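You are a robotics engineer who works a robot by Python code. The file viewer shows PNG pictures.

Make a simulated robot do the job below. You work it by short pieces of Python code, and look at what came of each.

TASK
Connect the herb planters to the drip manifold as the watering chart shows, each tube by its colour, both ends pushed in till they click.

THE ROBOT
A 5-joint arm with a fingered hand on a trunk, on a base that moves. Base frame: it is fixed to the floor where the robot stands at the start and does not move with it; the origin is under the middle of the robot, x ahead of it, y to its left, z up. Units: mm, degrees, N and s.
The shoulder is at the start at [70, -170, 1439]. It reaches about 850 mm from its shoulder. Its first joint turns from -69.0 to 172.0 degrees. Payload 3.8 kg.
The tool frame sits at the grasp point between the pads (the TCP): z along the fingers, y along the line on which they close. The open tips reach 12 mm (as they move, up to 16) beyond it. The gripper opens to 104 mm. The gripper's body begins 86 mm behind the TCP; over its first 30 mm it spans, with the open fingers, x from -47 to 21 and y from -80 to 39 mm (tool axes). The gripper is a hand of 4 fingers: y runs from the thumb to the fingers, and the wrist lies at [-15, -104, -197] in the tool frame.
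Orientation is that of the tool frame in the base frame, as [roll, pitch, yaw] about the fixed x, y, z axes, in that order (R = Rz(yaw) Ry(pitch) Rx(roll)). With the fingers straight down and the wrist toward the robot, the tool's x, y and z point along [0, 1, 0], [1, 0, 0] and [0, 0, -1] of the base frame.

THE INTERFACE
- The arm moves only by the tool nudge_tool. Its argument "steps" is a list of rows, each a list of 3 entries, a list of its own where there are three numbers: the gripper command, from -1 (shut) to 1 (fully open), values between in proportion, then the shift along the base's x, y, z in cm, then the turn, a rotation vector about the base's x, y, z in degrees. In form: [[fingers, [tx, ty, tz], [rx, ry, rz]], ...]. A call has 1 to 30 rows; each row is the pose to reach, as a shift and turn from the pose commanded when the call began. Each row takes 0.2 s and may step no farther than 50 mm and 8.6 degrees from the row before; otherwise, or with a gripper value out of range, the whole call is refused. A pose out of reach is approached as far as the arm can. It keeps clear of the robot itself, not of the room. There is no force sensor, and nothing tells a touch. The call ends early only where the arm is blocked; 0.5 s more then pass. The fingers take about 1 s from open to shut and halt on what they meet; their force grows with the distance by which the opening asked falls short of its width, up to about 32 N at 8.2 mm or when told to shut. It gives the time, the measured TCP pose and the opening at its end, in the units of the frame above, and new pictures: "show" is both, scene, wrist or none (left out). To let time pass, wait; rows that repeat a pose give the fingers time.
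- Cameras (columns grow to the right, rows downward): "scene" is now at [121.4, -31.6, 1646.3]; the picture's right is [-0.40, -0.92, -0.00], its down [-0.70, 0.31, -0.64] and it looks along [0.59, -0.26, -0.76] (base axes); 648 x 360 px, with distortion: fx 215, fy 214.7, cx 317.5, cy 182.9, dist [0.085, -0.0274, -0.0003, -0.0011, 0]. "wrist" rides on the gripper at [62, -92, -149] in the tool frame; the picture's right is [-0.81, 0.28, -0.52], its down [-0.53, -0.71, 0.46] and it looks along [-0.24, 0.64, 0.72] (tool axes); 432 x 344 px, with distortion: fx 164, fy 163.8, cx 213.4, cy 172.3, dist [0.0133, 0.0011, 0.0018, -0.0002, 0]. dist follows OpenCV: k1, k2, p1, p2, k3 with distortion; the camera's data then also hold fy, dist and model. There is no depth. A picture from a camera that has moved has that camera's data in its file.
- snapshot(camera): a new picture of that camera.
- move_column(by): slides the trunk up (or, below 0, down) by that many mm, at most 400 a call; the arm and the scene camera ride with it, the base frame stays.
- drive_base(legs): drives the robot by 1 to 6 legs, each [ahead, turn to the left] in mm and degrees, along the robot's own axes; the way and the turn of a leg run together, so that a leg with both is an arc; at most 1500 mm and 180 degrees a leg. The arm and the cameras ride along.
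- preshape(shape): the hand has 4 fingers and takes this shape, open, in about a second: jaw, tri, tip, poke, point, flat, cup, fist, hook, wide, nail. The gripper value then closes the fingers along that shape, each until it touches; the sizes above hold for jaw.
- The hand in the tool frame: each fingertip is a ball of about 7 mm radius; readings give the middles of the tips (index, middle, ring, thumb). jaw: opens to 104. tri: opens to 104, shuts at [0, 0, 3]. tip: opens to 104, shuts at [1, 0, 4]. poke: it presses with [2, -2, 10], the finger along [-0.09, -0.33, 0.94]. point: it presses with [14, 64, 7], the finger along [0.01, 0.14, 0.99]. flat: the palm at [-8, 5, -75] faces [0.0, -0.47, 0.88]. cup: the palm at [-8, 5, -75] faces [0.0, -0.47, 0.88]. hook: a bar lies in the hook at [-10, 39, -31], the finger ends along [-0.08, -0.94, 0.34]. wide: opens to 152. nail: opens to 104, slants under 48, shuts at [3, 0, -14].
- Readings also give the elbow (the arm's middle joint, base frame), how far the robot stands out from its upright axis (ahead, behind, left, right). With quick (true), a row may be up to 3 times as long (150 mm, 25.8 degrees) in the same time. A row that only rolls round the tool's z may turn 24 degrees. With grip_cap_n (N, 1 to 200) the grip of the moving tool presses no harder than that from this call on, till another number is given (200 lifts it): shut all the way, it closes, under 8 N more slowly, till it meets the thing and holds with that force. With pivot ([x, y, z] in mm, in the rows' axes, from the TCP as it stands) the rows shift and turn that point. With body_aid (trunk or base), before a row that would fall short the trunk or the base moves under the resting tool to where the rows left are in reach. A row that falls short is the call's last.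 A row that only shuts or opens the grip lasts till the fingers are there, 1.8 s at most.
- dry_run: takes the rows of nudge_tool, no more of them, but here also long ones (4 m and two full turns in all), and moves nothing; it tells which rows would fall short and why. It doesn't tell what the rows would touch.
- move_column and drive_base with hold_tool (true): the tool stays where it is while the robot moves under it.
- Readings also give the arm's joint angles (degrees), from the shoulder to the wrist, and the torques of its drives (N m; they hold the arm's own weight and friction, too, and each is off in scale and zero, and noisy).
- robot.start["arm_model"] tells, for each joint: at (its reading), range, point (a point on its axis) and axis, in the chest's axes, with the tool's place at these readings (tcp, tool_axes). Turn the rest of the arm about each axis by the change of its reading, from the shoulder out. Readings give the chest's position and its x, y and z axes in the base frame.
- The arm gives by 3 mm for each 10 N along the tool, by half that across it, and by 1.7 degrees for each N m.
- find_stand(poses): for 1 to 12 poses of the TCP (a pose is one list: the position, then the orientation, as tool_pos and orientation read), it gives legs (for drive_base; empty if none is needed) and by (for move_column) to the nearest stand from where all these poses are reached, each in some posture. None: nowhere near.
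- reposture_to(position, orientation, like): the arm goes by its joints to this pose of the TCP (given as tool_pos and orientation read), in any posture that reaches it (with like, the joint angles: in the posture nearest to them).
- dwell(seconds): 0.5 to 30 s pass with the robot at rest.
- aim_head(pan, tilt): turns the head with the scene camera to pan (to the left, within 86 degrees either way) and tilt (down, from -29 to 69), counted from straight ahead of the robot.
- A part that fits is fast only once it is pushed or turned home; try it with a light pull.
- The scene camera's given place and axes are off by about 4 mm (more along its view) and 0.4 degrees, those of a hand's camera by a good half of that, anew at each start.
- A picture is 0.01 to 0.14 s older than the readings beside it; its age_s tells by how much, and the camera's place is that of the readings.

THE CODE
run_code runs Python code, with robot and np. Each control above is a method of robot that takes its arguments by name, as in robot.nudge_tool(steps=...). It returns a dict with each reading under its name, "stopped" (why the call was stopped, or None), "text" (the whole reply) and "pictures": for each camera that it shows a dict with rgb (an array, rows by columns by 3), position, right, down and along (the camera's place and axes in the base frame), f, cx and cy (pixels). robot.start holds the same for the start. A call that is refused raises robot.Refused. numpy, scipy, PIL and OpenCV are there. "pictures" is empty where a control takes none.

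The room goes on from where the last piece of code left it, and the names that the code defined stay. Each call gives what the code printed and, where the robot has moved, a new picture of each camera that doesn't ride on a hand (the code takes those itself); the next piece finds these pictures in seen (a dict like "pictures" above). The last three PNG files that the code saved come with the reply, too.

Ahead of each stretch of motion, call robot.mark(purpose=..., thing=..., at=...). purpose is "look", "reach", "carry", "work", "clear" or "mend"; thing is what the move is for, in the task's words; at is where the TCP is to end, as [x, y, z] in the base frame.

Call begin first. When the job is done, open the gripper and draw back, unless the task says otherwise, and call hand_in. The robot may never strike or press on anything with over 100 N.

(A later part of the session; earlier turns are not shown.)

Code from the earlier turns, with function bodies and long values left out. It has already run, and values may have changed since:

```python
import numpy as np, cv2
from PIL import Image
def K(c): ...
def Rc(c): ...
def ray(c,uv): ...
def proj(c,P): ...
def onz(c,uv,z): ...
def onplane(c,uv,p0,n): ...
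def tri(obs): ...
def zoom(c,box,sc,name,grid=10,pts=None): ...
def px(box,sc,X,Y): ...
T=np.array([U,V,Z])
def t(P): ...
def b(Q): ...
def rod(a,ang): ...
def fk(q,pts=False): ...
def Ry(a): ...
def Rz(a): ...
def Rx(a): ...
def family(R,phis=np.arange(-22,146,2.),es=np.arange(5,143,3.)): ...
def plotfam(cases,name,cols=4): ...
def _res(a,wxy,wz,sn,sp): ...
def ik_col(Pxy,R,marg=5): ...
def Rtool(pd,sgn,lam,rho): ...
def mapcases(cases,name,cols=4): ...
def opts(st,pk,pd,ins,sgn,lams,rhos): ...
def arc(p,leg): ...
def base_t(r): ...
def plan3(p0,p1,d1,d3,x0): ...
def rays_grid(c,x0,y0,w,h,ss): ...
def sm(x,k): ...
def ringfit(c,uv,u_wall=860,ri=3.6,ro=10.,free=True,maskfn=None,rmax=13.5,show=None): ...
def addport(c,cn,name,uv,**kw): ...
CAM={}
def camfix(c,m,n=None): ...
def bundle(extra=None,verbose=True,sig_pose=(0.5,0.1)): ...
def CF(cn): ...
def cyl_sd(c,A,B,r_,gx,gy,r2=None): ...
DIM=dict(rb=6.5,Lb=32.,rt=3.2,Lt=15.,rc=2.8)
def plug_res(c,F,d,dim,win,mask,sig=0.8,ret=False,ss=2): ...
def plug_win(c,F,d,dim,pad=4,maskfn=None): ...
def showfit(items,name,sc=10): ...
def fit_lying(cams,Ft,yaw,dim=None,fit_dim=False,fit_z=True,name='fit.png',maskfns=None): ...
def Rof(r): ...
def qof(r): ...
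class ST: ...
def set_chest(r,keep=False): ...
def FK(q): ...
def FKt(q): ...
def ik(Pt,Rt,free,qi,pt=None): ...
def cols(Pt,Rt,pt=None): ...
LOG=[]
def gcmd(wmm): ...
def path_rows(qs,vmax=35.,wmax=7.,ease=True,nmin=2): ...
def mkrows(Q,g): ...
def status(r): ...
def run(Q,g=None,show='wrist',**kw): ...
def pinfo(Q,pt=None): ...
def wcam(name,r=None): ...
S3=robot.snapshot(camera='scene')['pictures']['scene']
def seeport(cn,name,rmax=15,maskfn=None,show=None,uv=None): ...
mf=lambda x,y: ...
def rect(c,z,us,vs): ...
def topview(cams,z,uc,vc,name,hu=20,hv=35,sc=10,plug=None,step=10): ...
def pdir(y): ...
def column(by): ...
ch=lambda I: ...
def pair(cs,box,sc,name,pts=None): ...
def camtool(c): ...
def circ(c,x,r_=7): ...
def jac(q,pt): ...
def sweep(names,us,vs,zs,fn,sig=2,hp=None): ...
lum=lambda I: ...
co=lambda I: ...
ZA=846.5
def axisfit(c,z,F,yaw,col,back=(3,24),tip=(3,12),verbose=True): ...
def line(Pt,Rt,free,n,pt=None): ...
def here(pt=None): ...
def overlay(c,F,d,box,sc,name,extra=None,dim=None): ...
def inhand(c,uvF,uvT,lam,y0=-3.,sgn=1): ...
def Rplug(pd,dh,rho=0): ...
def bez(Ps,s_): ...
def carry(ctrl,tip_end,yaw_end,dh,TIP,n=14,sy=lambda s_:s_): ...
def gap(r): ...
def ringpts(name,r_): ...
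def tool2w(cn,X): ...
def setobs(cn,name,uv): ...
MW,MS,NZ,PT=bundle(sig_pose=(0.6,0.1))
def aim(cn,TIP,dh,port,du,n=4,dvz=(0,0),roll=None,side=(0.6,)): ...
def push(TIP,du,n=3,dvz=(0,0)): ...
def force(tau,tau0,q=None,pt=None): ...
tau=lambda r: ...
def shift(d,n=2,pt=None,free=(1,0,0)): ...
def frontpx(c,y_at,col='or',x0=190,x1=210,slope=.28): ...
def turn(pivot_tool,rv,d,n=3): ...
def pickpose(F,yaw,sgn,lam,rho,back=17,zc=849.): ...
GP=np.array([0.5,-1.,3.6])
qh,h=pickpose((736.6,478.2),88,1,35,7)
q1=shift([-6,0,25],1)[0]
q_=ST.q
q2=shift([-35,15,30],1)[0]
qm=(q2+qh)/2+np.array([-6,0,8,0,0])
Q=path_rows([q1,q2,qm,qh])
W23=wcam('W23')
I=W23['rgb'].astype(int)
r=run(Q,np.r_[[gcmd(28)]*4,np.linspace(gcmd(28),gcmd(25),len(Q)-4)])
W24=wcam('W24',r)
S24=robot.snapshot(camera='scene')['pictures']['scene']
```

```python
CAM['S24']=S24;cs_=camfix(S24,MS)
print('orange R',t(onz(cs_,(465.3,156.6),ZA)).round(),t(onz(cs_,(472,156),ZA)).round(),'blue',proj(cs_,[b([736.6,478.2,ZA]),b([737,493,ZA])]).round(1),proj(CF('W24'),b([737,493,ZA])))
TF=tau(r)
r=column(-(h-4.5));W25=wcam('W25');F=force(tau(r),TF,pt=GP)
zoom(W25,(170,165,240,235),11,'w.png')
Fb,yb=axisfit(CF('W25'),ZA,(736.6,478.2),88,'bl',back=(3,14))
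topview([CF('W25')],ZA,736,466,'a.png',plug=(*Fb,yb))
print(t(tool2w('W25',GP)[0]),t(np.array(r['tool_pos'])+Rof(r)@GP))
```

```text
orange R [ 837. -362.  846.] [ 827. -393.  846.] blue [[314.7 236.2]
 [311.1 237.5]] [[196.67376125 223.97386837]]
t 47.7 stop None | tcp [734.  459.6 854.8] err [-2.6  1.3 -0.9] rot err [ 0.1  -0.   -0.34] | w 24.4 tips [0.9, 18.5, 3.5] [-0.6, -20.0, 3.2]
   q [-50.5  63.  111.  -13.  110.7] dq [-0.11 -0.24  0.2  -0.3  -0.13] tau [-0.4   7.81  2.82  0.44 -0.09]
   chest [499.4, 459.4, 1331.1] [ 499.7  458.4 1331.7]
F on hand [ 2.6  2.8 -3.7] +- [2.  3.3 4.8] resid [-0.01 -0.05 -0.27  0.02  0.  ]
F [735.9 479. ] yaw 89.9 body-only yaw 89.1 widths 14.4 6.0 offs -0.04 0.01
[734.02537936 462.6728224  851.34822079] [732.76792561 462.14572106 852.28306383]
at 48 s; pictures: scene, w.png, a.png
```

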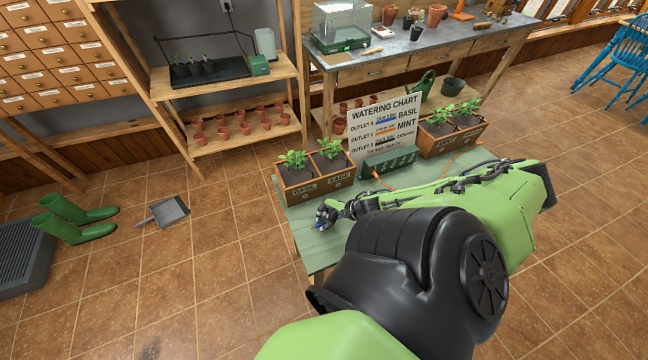

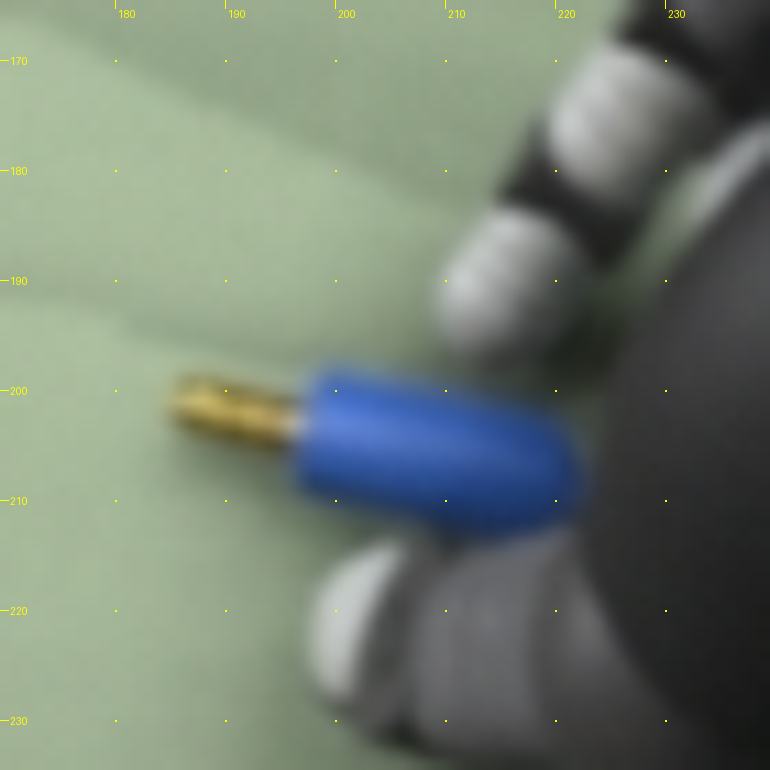

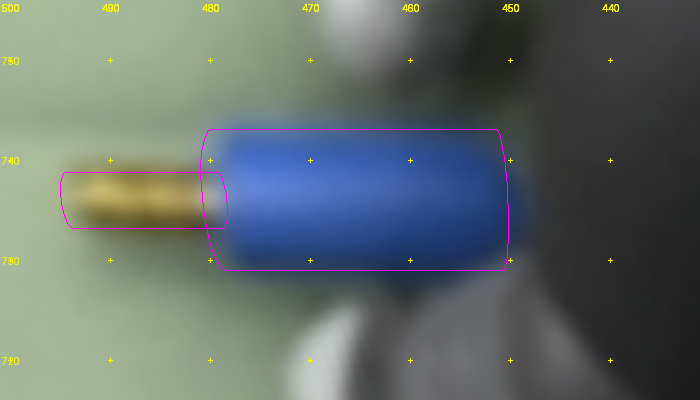

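```python
pd=pdir(88.5);TF=tau(r)
r=run(shift([2,0,-3.2],2,GP,pd));W26=wcam('W26',r);print(tau(r)-TF,(-jac(ST.q,GP).T@[0,0,1]).round(3))
pair([W25,W26],(175,170,240,235),12,'w.png')
print(t(tool2w('W26',GP)[0]),t(np.array(r['tool_pos'])+Rof(r)@GP))
```

```text
t 48.6 stop None | tcp [738.3 458.8 853.6] err [-0.2  0.5  1.1] rot err [ 0.2   0.07 -0.03] | w 25.2 tips [0.6, 18.1, 2.6] [-0.6, -20.0, 3.2]
   q [-49.4  61.2 110.  -12.2 108.6] dq [ 0.04 -0.18 -0.05  0.13  0.05] tau [-0.98  7.16  2.2  -0.13 -0.19]
[-0.58 -0.65 -0.62 -0.57 -0.1 ] [-0.242 -0.112 -0.249 -0.111 -0.028]
[737.77623013 462.71333861 848.88818034] [737.0888029  461.34352534 851.06170197]
at 49 s; pictures: scene, w.png
```

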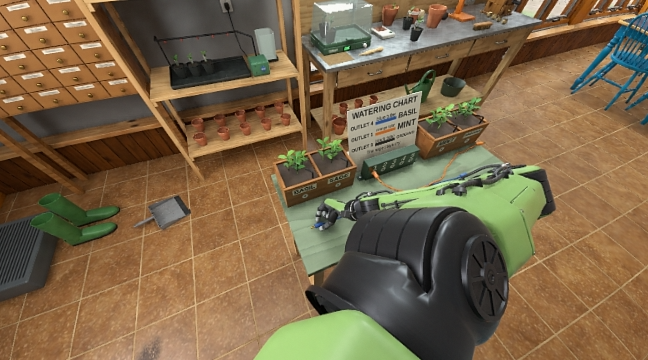

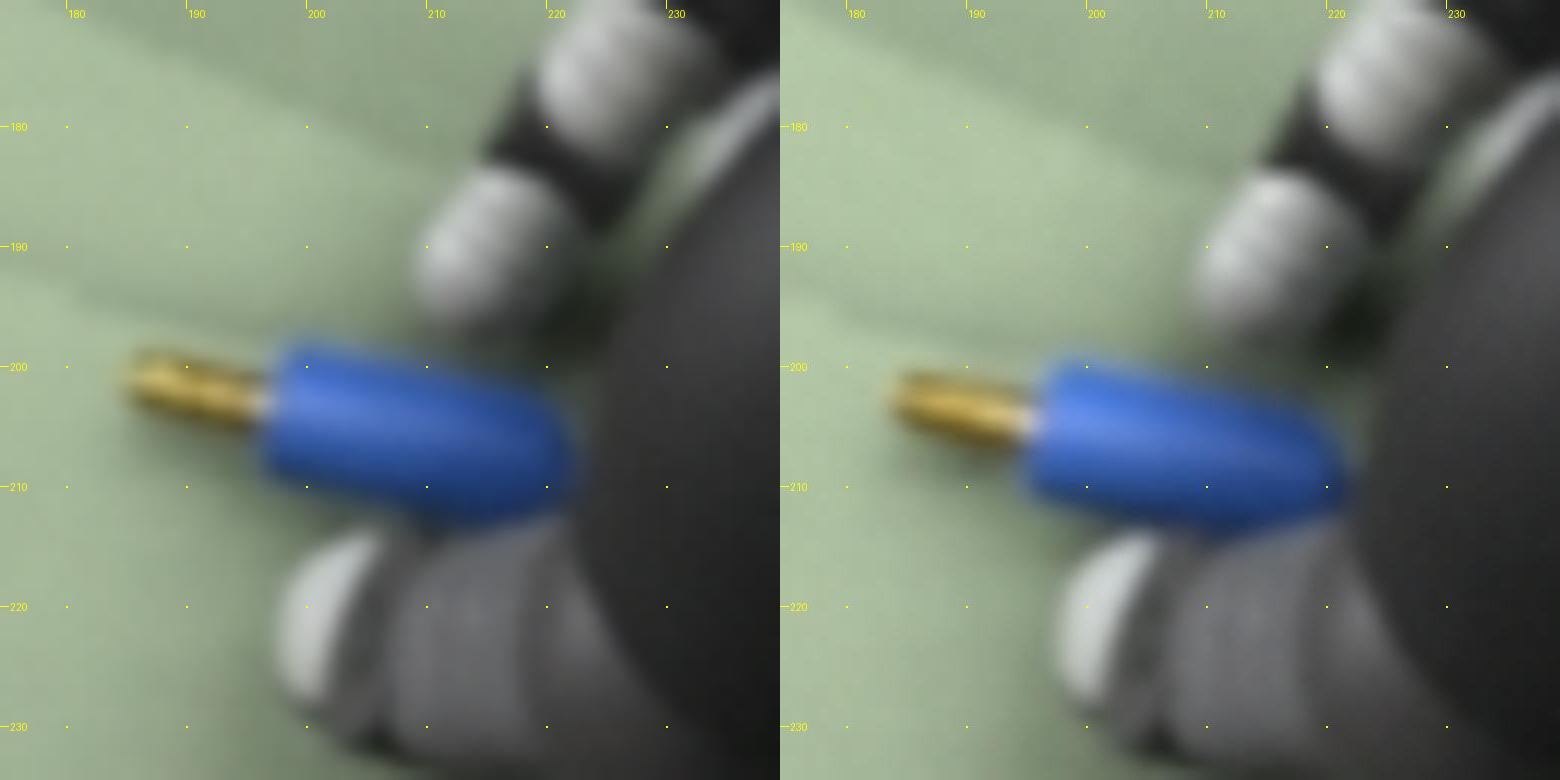

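```python
r=run([ST.q],-1,grip_cap_n=6);W27=wcam('W27',r);print(gap(r),tau(r)-TF)
assert gap(r)>19
robot.mark(purpose='carry',thing='blue tube, left plug to the basil planter',at=b([806,470,882]).round().tolist())
r=run(shift([0,0,5],2,GP,pd),show='none')
r=column(30);W28=wcam('W28');print(gap(r))
pair([W27,W28],(175,180,235,230),13,'w.png')
```

```text
t 50.1 stop None | tcp [738.9 459.4 852.9] err [0.4 1.1 0.4] rot err [ 0.29 -0.02 -0.09] | w 4.8 tips [0.5, 10.7, 4.2] [-0.8, -11.1, 4.5]
   q [-49.3  61.2 110.  -12.2 108.7] dq [ 0.14 -0.18 -0.05  0.13  0.15] tau [-2.41  7.77  2.18 -0.07 -0.12]
21.799999999999997 [-2.01 -0.04 -0.64 -0.51 -0.03]
t 51.0 stop None | tcp [738.4 459.3 857.3] err [-0.1  1.  -0.2] rot err [ 0.03  0.17 -0.21] | w 6.5 tips [1.0, 11.5, 3.9] [0.2, -10.9, 3.0]
   q [-50.5  63.8 111.  -13.  111.6] dq [-0.06 -0.18  0.13 -0.24 -0.03] tau [-0.36  7.32  2.65  0.41 -0.05]
t 52.0 stop None | tcp [738.7 457.4 885.6] err [ 0.2 -0.9 -1.9] rot err [ 0.03  0.17 -0.21] | w 5.5 tips [0.9, 12.2, 5.1] [0.2, -10.9, 3.0]
   q [-50.5  63.8 110.9 -12.9 111.6] dq [-0.06 -0.18  0.03 -0.14 -0.03] tau [0.19 8.57 3.36 0.28 0.06]
   chest [500.9, 457.9, 1362.1] [ 499.7  458.4 1361.7]
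23.1
at 52 s; pictures: scene, w.png
```

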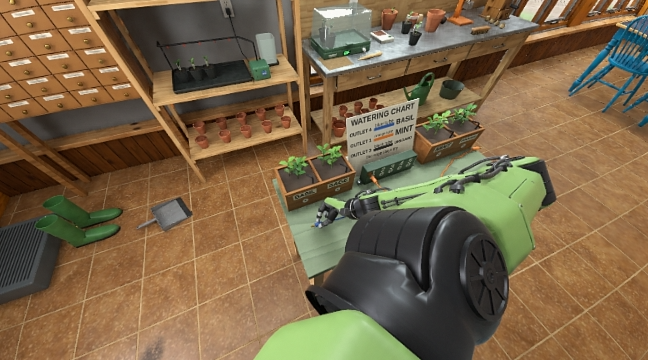

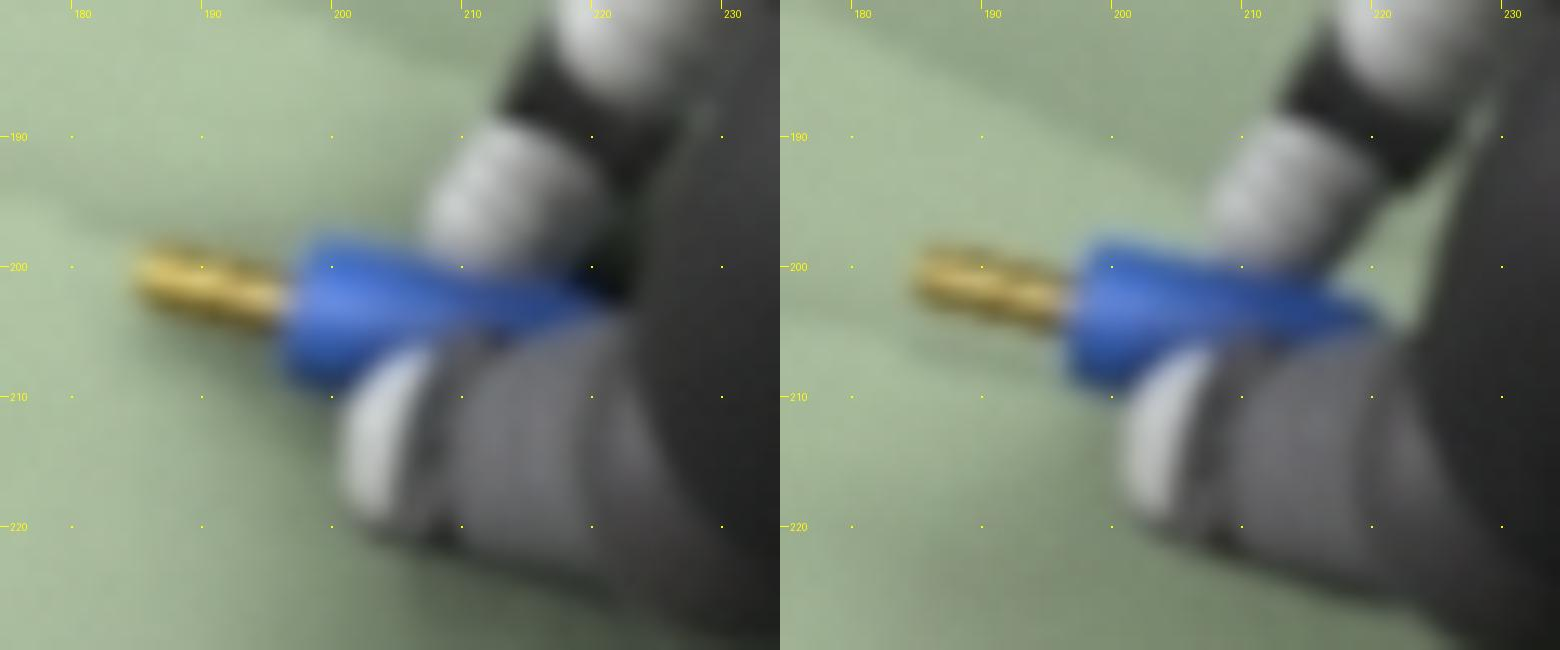

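```python
Fh,dh=inhand(camtool(W28),(196.6,202.9),(184.6,200.7),35,y0=0.4);TIP=Fh+dh*DIM['Lt']
overlay(camtool(W28),Fh,dh,(175,185,230,225),20,'w0.png')
ST.off=np.array([0.2,0.3,-0.6])
W_=carry([(745,455,888),(775,468,882)],PT['basil']+[-10,0,0],0,dh,TIP)
Q=path_rows(W_,vmax=22,wmax=7);pinfo(Q);print(np.degrees(np.arcsin(-FKt(Q[-1])[1][2,1])))
```

```text
lam 35 yaw -2.7 F [12.8 -0.3 14.1] tip [25.1 -1.  22.7] at pinch [0.6 0.4 5.5] tip px [184.4 200.7]
[739. 461. 885.] x [0.14 0.81 0.57] y [ 0.99 -0.07 -0.14] q [-50.  64. 112. -15. 114.]
[740. 460. 885.] x [0.22 0.8  0.56] y [ 0.97 -0.15 -0.17] q [-50.  64. 113. -19. 118.]
[743. 460. 886.] x [0.32 0.76 0.56] y [ 0.95 -0.26 -0.2 ] q [-50.  62. 115. -25. 122.]
[746. 460. 886.] x [0.42 0.72 0.56] y [ 0.91 -0.36 -0.21] q [-49.  60. 117. -31. 125.]
[749. 460. 886.] x [0.5  0.66 0.55] y [ 0.86 -0.46 -0.23] q [-47.  57. 119. -37. 127.]
[754. 461. 886.] x [0.58 0.6  0.55] y [ 0.8  -0.55 -0.23] q [-44.  53. 120. -43. 128.]
[758. 462. 886.] x [0.65 0.53 0.55] y [ 0.73 -0.64 -0.25] q [-42.  49. 121. -50. 129.]
[764. 463. 885.] x [0.71 0.44 0.55] y [ 0.65 -0.71 -0.26] q [-39.  46. 122. -56. 131.]
[769. 464. 885.] x [0.76 0.35 0.54] y [ 0.56 -0.78 -0.29] q [-36.  42. 122. -61. 132.]
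[775. 465. 884.] x [0.81 0.25 0.53] y [ 0.46 -0.83 -0.31] q [-33.  40. 122. -67. 135.]
[781. 467. 884.] x [0.84 0.15 0.53] y [ 0.37 -0.87 -0.34] q [-30.  37. 121. -71. 138.]
[787. 468. 883.] x [0.85 0.04 0.52] y [ 0.26 -0.89 -0.37] q [-27.  35. 120. -75. 141.]
[794. 469. 882.] x [ 0.86 -0.07  0.51] y [ 0.16 -0.9  -0.4 ] q [-24.  33. 120. -79. 145.]
[801. 470. 882.] x [ 0.85 -0.18  0.5 ] y [ 0.06 -0.9  -0.43] q [-22.  31. 118. -82. 149.]
[806. 470. 881.] x [ 0.83 -0.27  0.49] y [-0.01 -0.89 -0.46] q [-20.  30. 117. -84. 152.]
[808. 471. 881.] x [ 0.82 -0.3   0.49] y [-0.05 -0.88 -0.47] q [-19.  30. 117. -85. 154.]
27.914811413548428
at 52 s; pictures: w0.png
```

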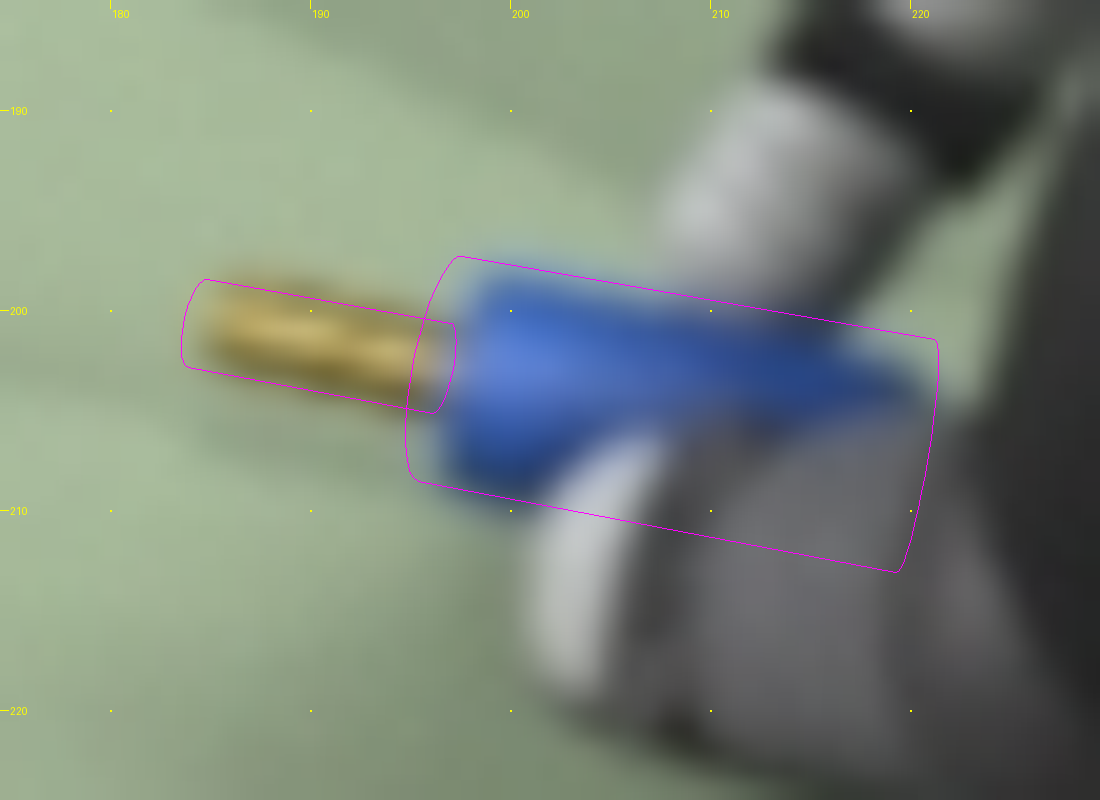

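```python
r=run(Q);W29=wcam('W29',r);TF=tau(r);print(gap(r))
Fh,dh=inhand(camtool(W29),(198.3,203.7),(185.8,201.1),35,y0=0.4);TIP=Fh+dh*DIM['Lt']
c=CF('W29');Fw,Rw=tool2w('W29',Fh);print('tip',t(Fw+Rw@dh*15).round(1),(T@Rw@dh).round(3),PT['basil'].round(1))
overlay(c,Fw,Rw@dh,(165,182,225,222),24,'w2.png',extra=[ringpts('basil',12),ringpts('basil',4)])
pair([W28,W29],(165,180,230,230),12,'w.png')
```

```text
t 55.6 stop None | tcp [803.5 470.5 883.1] err [-1.9  1.3 -0.7] rot err [0.09 0.11 0.37] | w 0.1 tips [0.9, 5.1, 4.4] [-0.1, -5.1, 3.0]
   q [-19.3  29.6 117.1 -85.1 153.5] dq [-0.28 -0.07  0.09  0.16 -0.09] tau [ 2.7   6.82  4.83  0.04 -0.1 ]
10.2
lam 35 yaw -1.3 F [10.5  0.1 14.4] tip [22.8 -0.3 23. ] at pinch [-1.8  0.4  5.8] tip px [186.3 201.2]
tip [837.  472.1 876.7] [ 1.    -0.02  -0.013] [849.2 471.  879.2]
at 56 s; pictures: scene, w2.png, w.png
```

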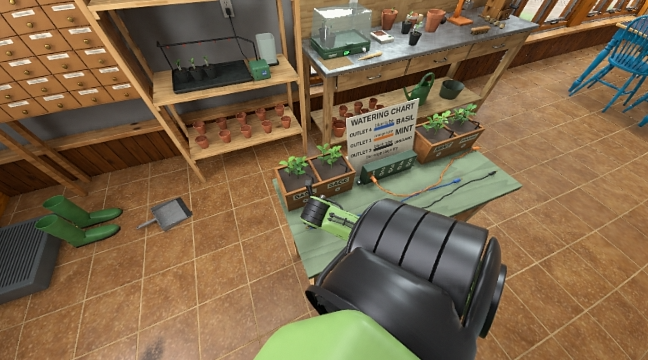

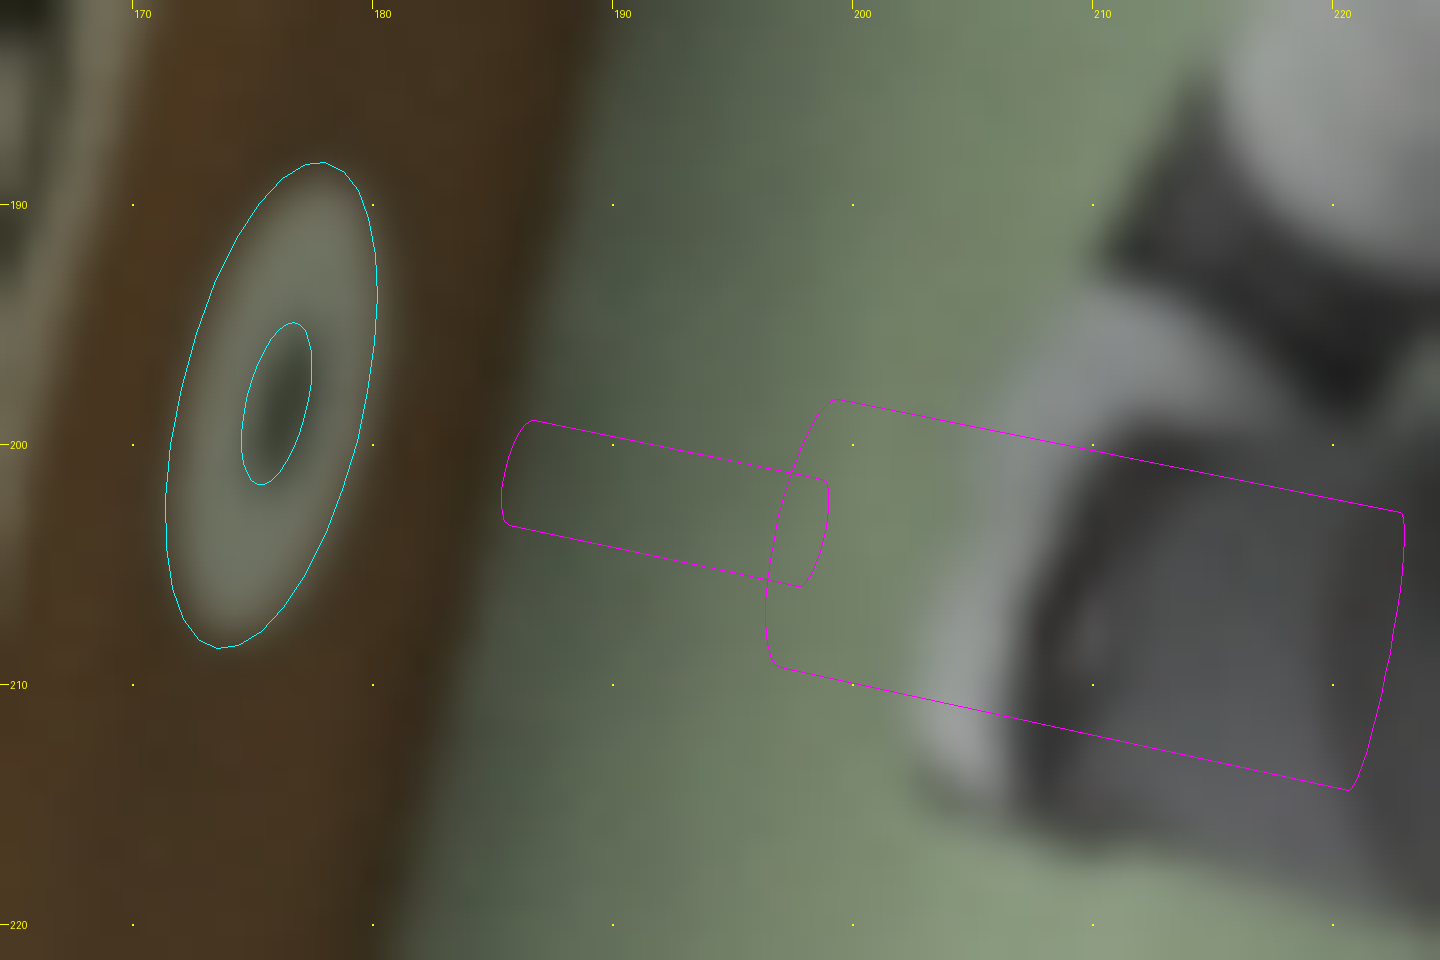

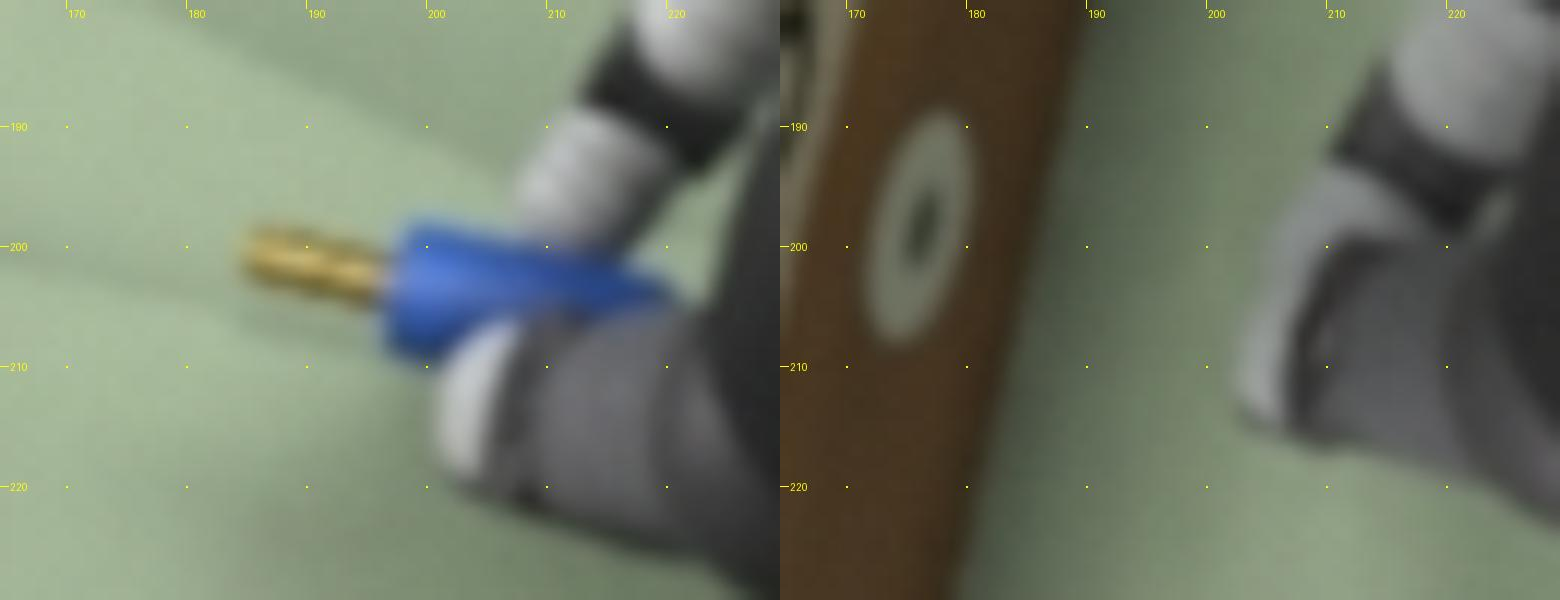

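```python
Image.fromarray(W29['rgb']).resize((1296,1032),Image.BICUBIC).save('w.png')
S29=robot.snapshot(camera='scene')['pictures']['scene'];CAM['S29']=S29;zoom(S29,(270,130,530,280),6,'a.png')
seeport('W29','basil');seeport('W29','sage');MW,MS,NZ,PT=bundle(sig_pose=(0.7,0.1),verbose=False);print(MW.round(2),{k:v.round(1) for k,v in PT.items()})
```

```text
W29 basil [176.35 198.4 ] [849.2 471.  878.3] [0.83] 2.7
W29 sage [199.97 100.29] [849.1 334.  878.6] [0.91] 3.9
[-0.21  0.23 -0.5   0.17 -0.01 -0.02] {'basil': array([849.1, 471.1, 879.2]), 'mint': array([ 847.7, -158.9,  879.2]), 'o1': array([849.1, 176.2, 879.4]), 'o2': array([849. , 132. , 879.4]), 'o3': array([848.2,  87.9, 879.5]), 'o4': array([847.3,  43.6, 879.6]), 'o5': array([ 8.476e+02, -3.000e-01,  8.798e+02]), 'oreg': array([ 847.7, -295.5,  879.3]), 'sage': array([848.9, 335. , 879.4])}
at 56 s; pictures: w.png, a.png
```

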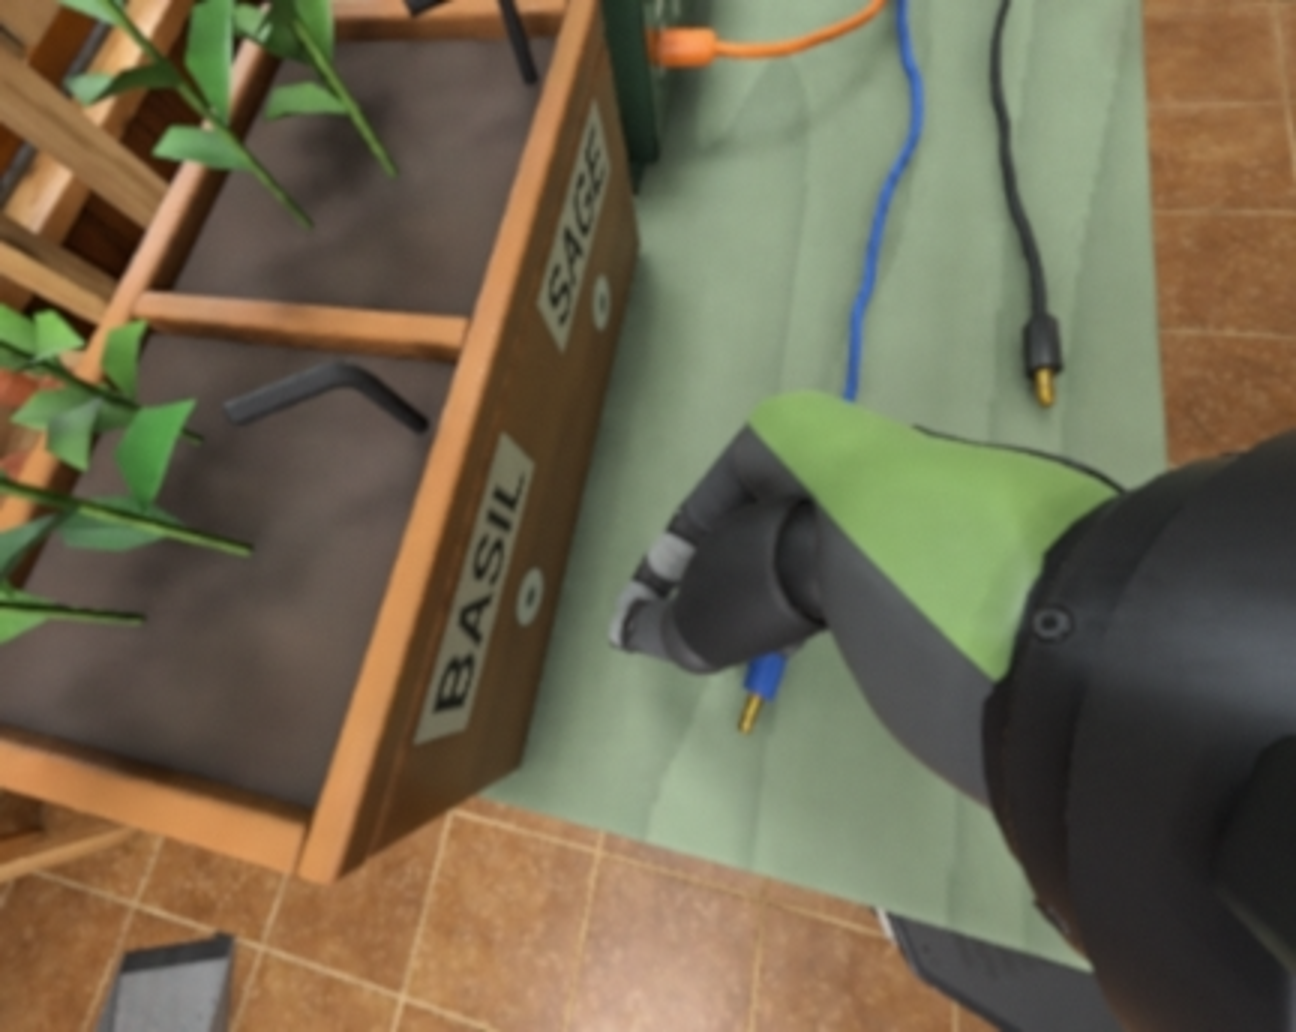

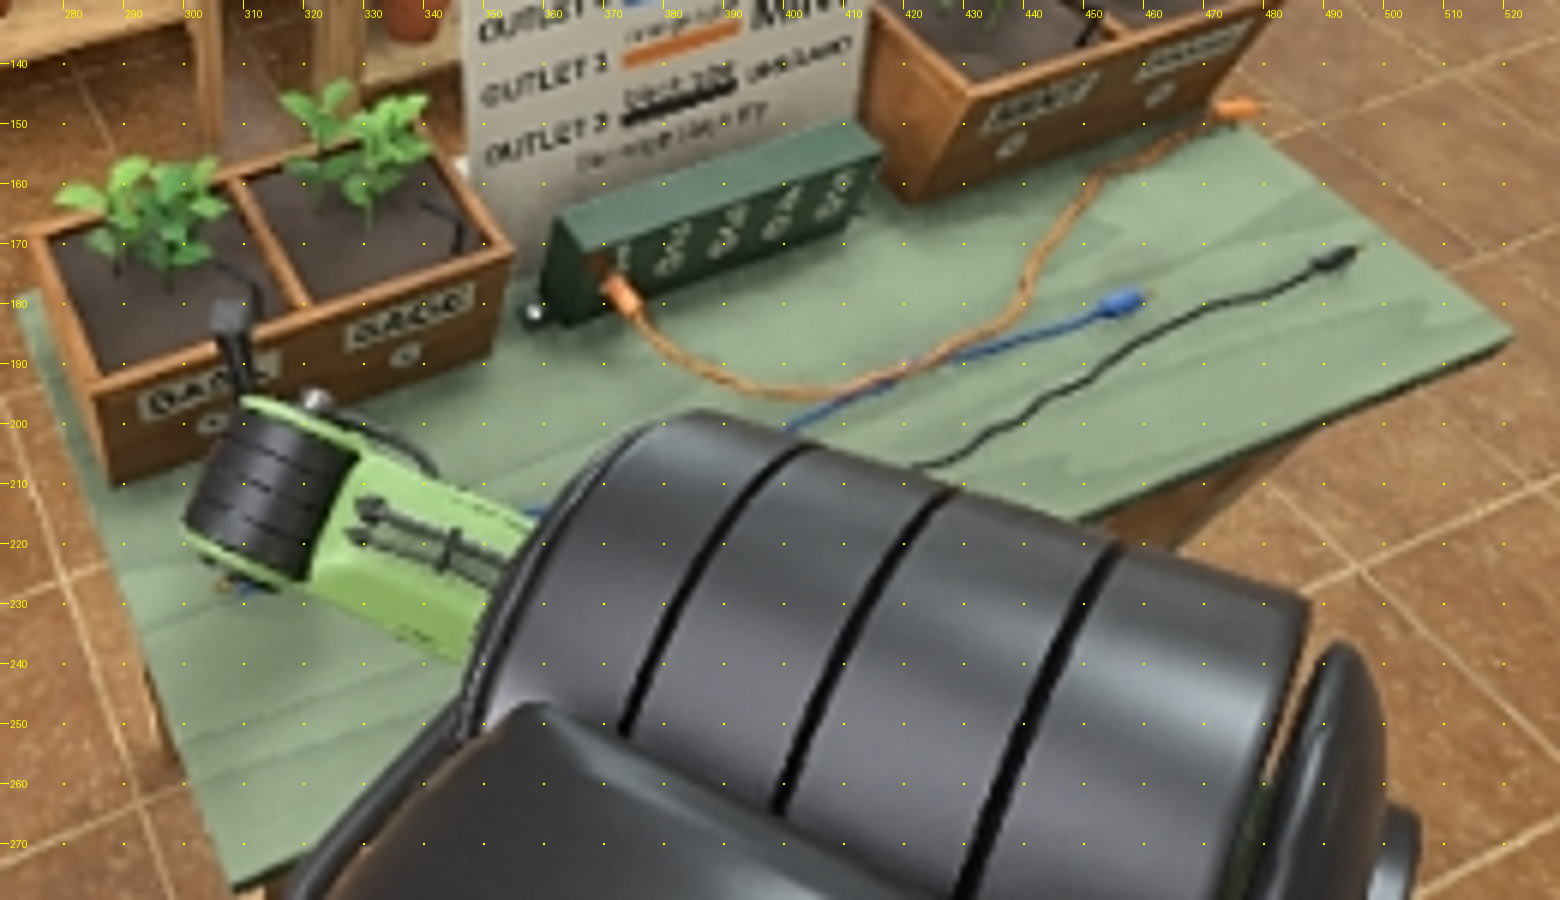

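```python
c=CF('W29');A=t(onz(c,(253.2,230.5),ZA));B=t(onz(c,(248.5,244),ZA));print(A,B,np.degrees(np.arctan2(*(B-A)[1::-1])))
Fb,yb=axisfit(c,ZA,A[:2],82,'bl',back=(3,14))
topview([c],ZA,int(Fb[0]),int(Fb[1])-8,'a.png',plug=(*Fb,yb))
A=t(onz(c,(347.5,122.5),ZA));B=t(onz(c,(348.5,135),ZA));print('black L',A,B)
GN=np.array([2,0,-8.])
for lam in(0,10,15,20,25):
    print('lam',lam,'pick',[cols([*(Fb-16*pdir(yb)[:2]),847],Rtool(pdir(yb),1,lam,ro),GN) for ro in(0,)])
    for rho in(10,15,20): print('    ',rho,cols([825,471,879],Rtool([1,0,0],1,lam,rho),GN))
```

```text
[754.53817498 490.91494779 846.5       ] [758.10999613 507.36605417 846.5       ] 77.75021347586035
F [756.  491.5] yaw 76.9 body-only yaw 77.4 widths 12.9 6.0 offs -0.05 -0.05
black L [650.94685552 329.69834956 846.5       ] [649.82163013 348.18632437 846.5       ]
lam 0 pick [[(np.float64(1278.7), array([-26.7,  38.2, 130.8, -81.5,  66.7]))]]
     10 []
     15 [(np.float64(1479.2), array([  5.7,  19.9,  73.5, -89.4, 115.3]))]
     20 [(np.float64(1587.4), array([ 18.1,  16.5,  32. , -57.6, 112.9]))]
lam 10 pick [[(np.float64(1323.1), array([-32.5,  38.9, 122.4, -61. ,  75.3])), (np.float64(1215.1), array([-61.8, 108.9, 140.1, -68.6, 149.9]))]]
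     10 []
     15 [(np.float64(1404.4), array([ -1.6,  23.4,  95.8, -97.8, 123.4]))]
     20 [(np.float64(1517.4), array([  1.3,  19.1,  70.4, -72.9, 123.2]))]
lam 15 pick [[(np.float64(1335.7), array([-34.6,  39.6, 119. , -52.2,  79.5])), (np.float64(1217.9), array([-52.1,  87. , 138.9, -63.4, 129.2]))]]
     10 []
     15 [(np.float64(1360.9), array([  -3.8,   25.8,  105.7, -102.5,  127.4]))]
     20 [(np.float64(1464.8), array([ -4.1,  21.5,  86.1, -80.4, 128.2]))]
lam 20 pick [[(np.float64(1605.0), array([ 0.3, 14.9, 26. , 12.7, 54.1])), (np.float64(1316.0), array([-38.6,  46. , 121.3, -47.6,  89.5])), (np.float64(1289.0), array([-41.1,  53.1, 126.2, -50.8,  96.8]))]]
     10 []
     15 [(np.float64(1315.4), array([  -4.9,   28.3,  114.7, -107.4,  131.1]))]
     20 [(np.float64(1409.7), array([ -7.8,  24.3,  99.4, -87.2, 133. ]))]
lam 25 pick [[(np.float64(1395.7), array([-33.5,  33.4, 103. , -29.2,  79.4]))]]
     10 []
     15 []
     20 [(np.float64(1354.9), array([ -9.9,  27.5, 110.7, -93.8, 137.7]))]
at 56 s; pictures: a.png
```

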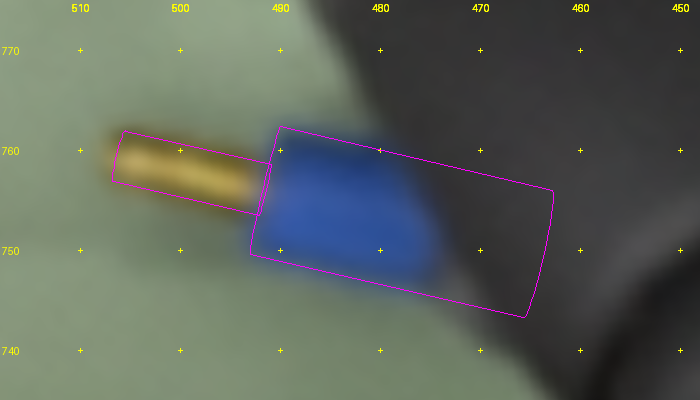

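```python
robot.mark(purpose='mend',thing='blue tube, left plug (slipped from the fingertip pinch)',at=b([752,475,845]).round().tolist())
pd=pdir(77);Rp=Rtool(pd,1,15,0);Pg=np.array([756,491.2,847])-15*pd
qh,e,ro=ik(Pg+[0,0,48],Rp,pd,[-34.6,39.6,119,-52,79.5],GN);print(qh,e,ro)
Q=path_rows([qh]);pinfo(Q[::2])
assert min(here(np.zeros(3))[0][2],min(FKt(q)[0][2] for q in Q))>868
r=run(Q,show='none')
r=robot.preshape(shape='nail');status(r);ST.g=1.
r=run([ST.q],gcmd(24));W30=wcam('W30',r);print(r['fingertips'])
zoom(W30,(160,140,280,260),9,'w.png')
S30=robot.snapshot(camera='scene')['pictures']['scene'];CAM['S30']=S30;zoom(S30,(290,185,360,250),16,'a.png')
```

```text
[-35.98287458  43.30341659 123.15322619 -54.98784439  83.09128008] 3.99999994375954e-06 -0.6630017352318479
[808. 471. 881.] x [ 0.83 -0.26  0.49] y [-0.01 -0.89 -0.46] q [-19.  30. 117. -84. 152.]
[804. 473. 881.] x [ 0.86 -0.06  0.5 ] y [ 0.16 -0.91 -0.39] q [-22.  32. 118. -80. 142.]
[797. 475. 881.] x [0.85 0.17 0.5 ] y [ 0.36 -0.88 -0.31] q [-24.  34. 119. -76. 131.]
[789. 476. 882.] x [0.78 0.4  0.48] y [ 0.55 -0.8  -0.23] q [-27.  36. 120. -71. 121.]
[780. 477. 882.] x [0.67 0.6  0.44] y [ 0.71 -0.68 -0.15] q [-29.  38. 121. -67. 110.]
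[770. 478. 882.] x [0.51 0.77 0.38] y [ 0.85 -0.53 -0.08] q [-32.  40. 122. -62.  99.]
[759. 478. 883.] x [0.33 0.89 0.3 ] y [ 0.94 -0.34 -0.02] q [-35.  42. 123. -57.  89.]
[753. 478. 883.] x [0.21 0.94 0.26] y [ 0.97 -0.22  0.01] q [-36.  43. 123. -55.  83.]
t 59.2 stop None | tcp [753.  476.7 886.7] err [ 0.2 -0.  -0.1] rot err [-0.   -0.01  0.02] | w 0.1 tips [0.9, 5.1, 4.4] [-0.1, -5.1, 3.0]
   q [-36.   43.3 123.2 -55.1  83.1] dq [-0.02 -0.    0.05 -0.11  0.01] tau [-0.33  8.    4.33  0.35  0.03]
t 60.1 stop None | tcp [752.6 476.2 886.5] err [-0.1 -0.5 -0.3] rot err [0.02 0.08 0.04] | w 95.4 tips [-0.8, 55.6, 3.1] [0.5, -55.9, 3.7]
   q [-36.1  43.4 123.2 -55.   83.3] dq [-0.12  0.1   0.05 -0.01  0.21] tau [0.37 7.67 4.74 0.28 0.01]
t 62.3 stop None | tcp [752.7 476.3 886.5] err [-0.  -0.4 -0.3] rot err [0.02 0.08 0.04] | w 23.0 tips [3.1, 17.1, -13.7] [1.9, -19.1, -16.0]
   q [-36.1  43.4 123.2 -55.   83.3] dq [-0.12  0.1   0.05 -0.01  0.21] tau [ 0.18  7.49  4.5   0.31 -0.03]
[[3.1, 17.1, -13.7], [-8.0, -3.4, -48.9], [-24.8, -7.5, -55.7], [1.9, -19.1, -16.0]]
at 62 s; pictures: scene, w.png, a.png
```

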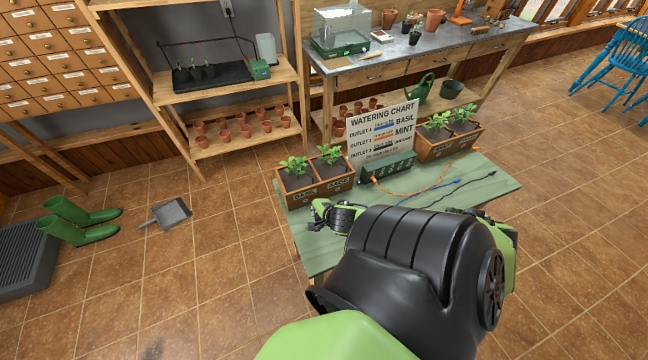

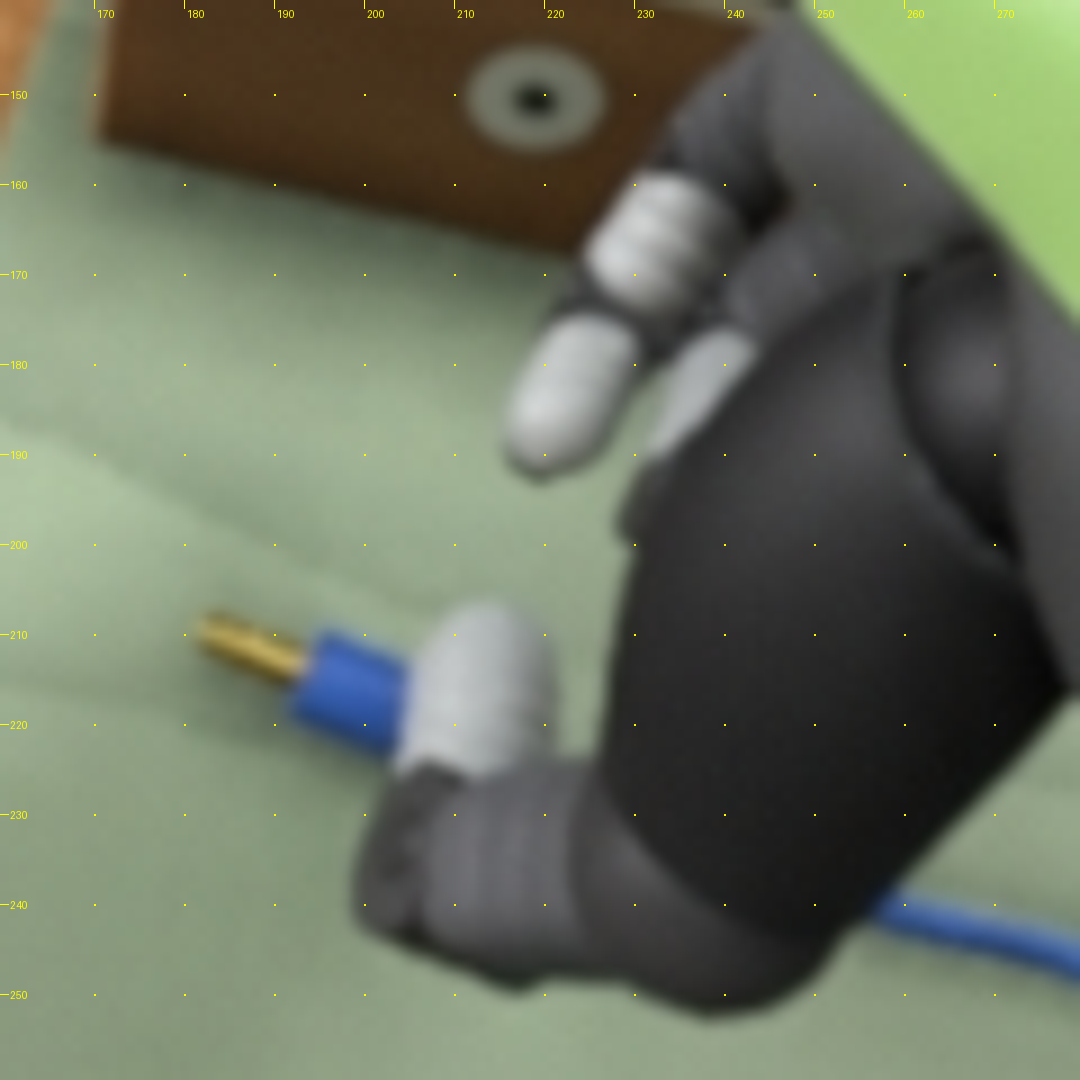

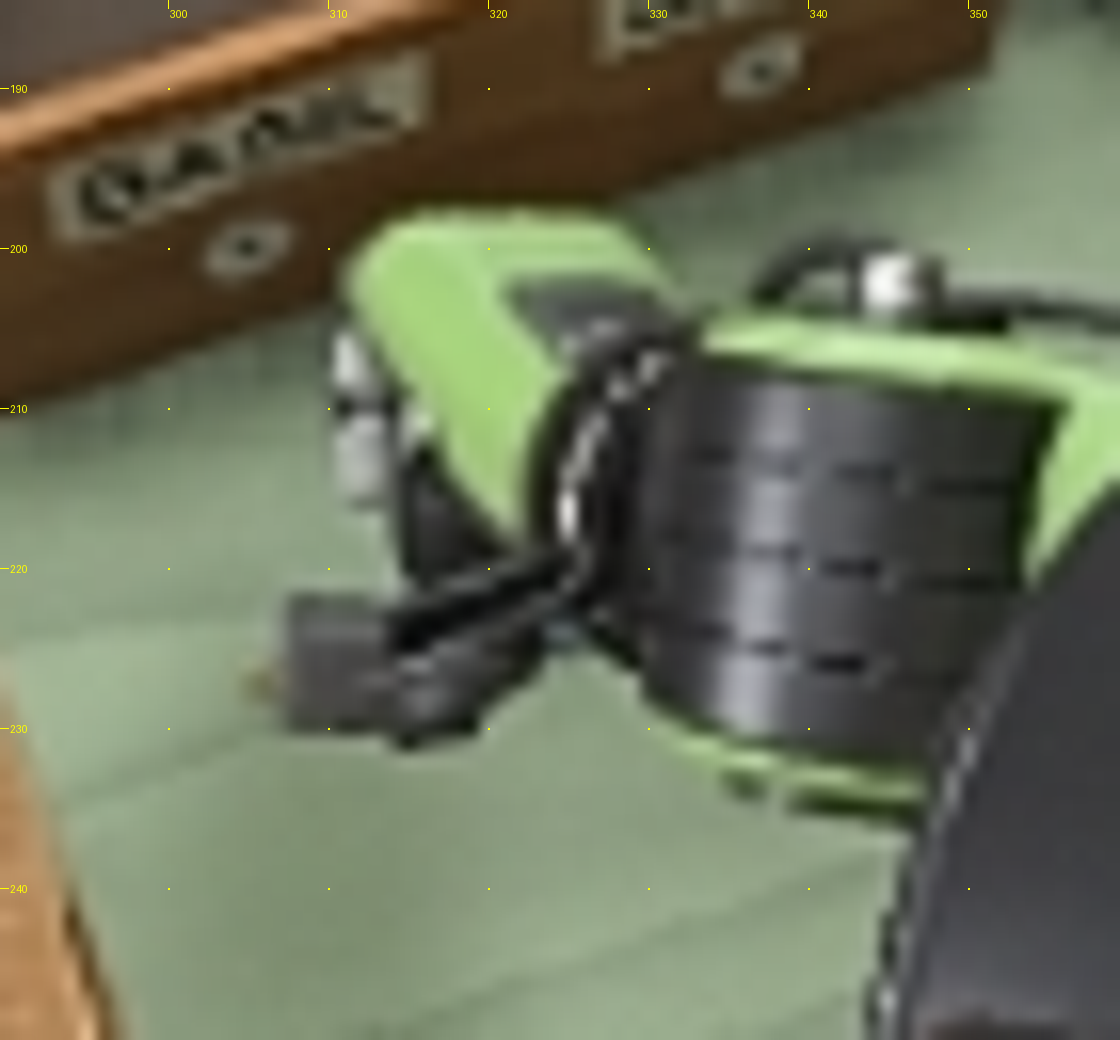

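```python
def intool(c,rr):
    R=Rof(rr);c2=dict(c);c2['position']=R.T@(c['position']-np.array(rr['tool_pos']))
    for k in('right','down','along'): c2[k]=R.T@c[k]
    return c2
rr={round(x[3]['time_s'],1):x[3] for x in LOG}
s24=intool(camfix(S24,MS),rr[46.1]);s3=intool(camfix(S3,MS),rr[11.7]);ct=camtool(W30)
print('check idx',proj(s24,[.9,18.5,3.5]),'thumb',proj(s24,[-.6,-20,3.2]))
for uv in[(237,183),(232,197)]:
    for x in(-6,-9,-12):
        X=onplane(ct,uv,[x,0,0],np.array([1.,0,0]));print(uv,X.round(1),proj(s24,X)[0].round(1),proj(s3,X)[0].round(1))
zoom(S24,(310,198,342,235),28,'a.png',grid=5,pts=list(proj(s24,[[.9,18.5,3.5],[-.6,-20,3.2],[-8.9,-3.7,-47],[-25,-7,-56]])))
zoom(W30,(195,165,255,230),16,'w.png',pts=circ(ct,[3.1,17.1,-13.7])+circ(ct,[1.9,-19.1,-16]))
```

```text
check idx [[317.14799816 219.30923026]] thumb [[321.50541622 227.8963447 ]]
(237, 183) [ -6.   18.1 -32.1] [323.8 212.8] [351.7 195.4]
(237, 183) [ -9.   23.  -26.9] [323.2 212.9] [351.  195.3]
(237, 183) [-12.   27.9 -21.7] [322.6 212.9] [350.3 195.2]
(232, 197) [ -6.    1.2 -29. ] [325.2 217.1] [353.4 199.2]
(232, 197) [ -9.    5.3 -23.7] [324.6 217.3] [352.8 199.2]
(232, 197) [-12.    9.4 -18.4] [324.  217.4] [352.2 199.3]
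at 62 s; pictures: a.png, w.png
```

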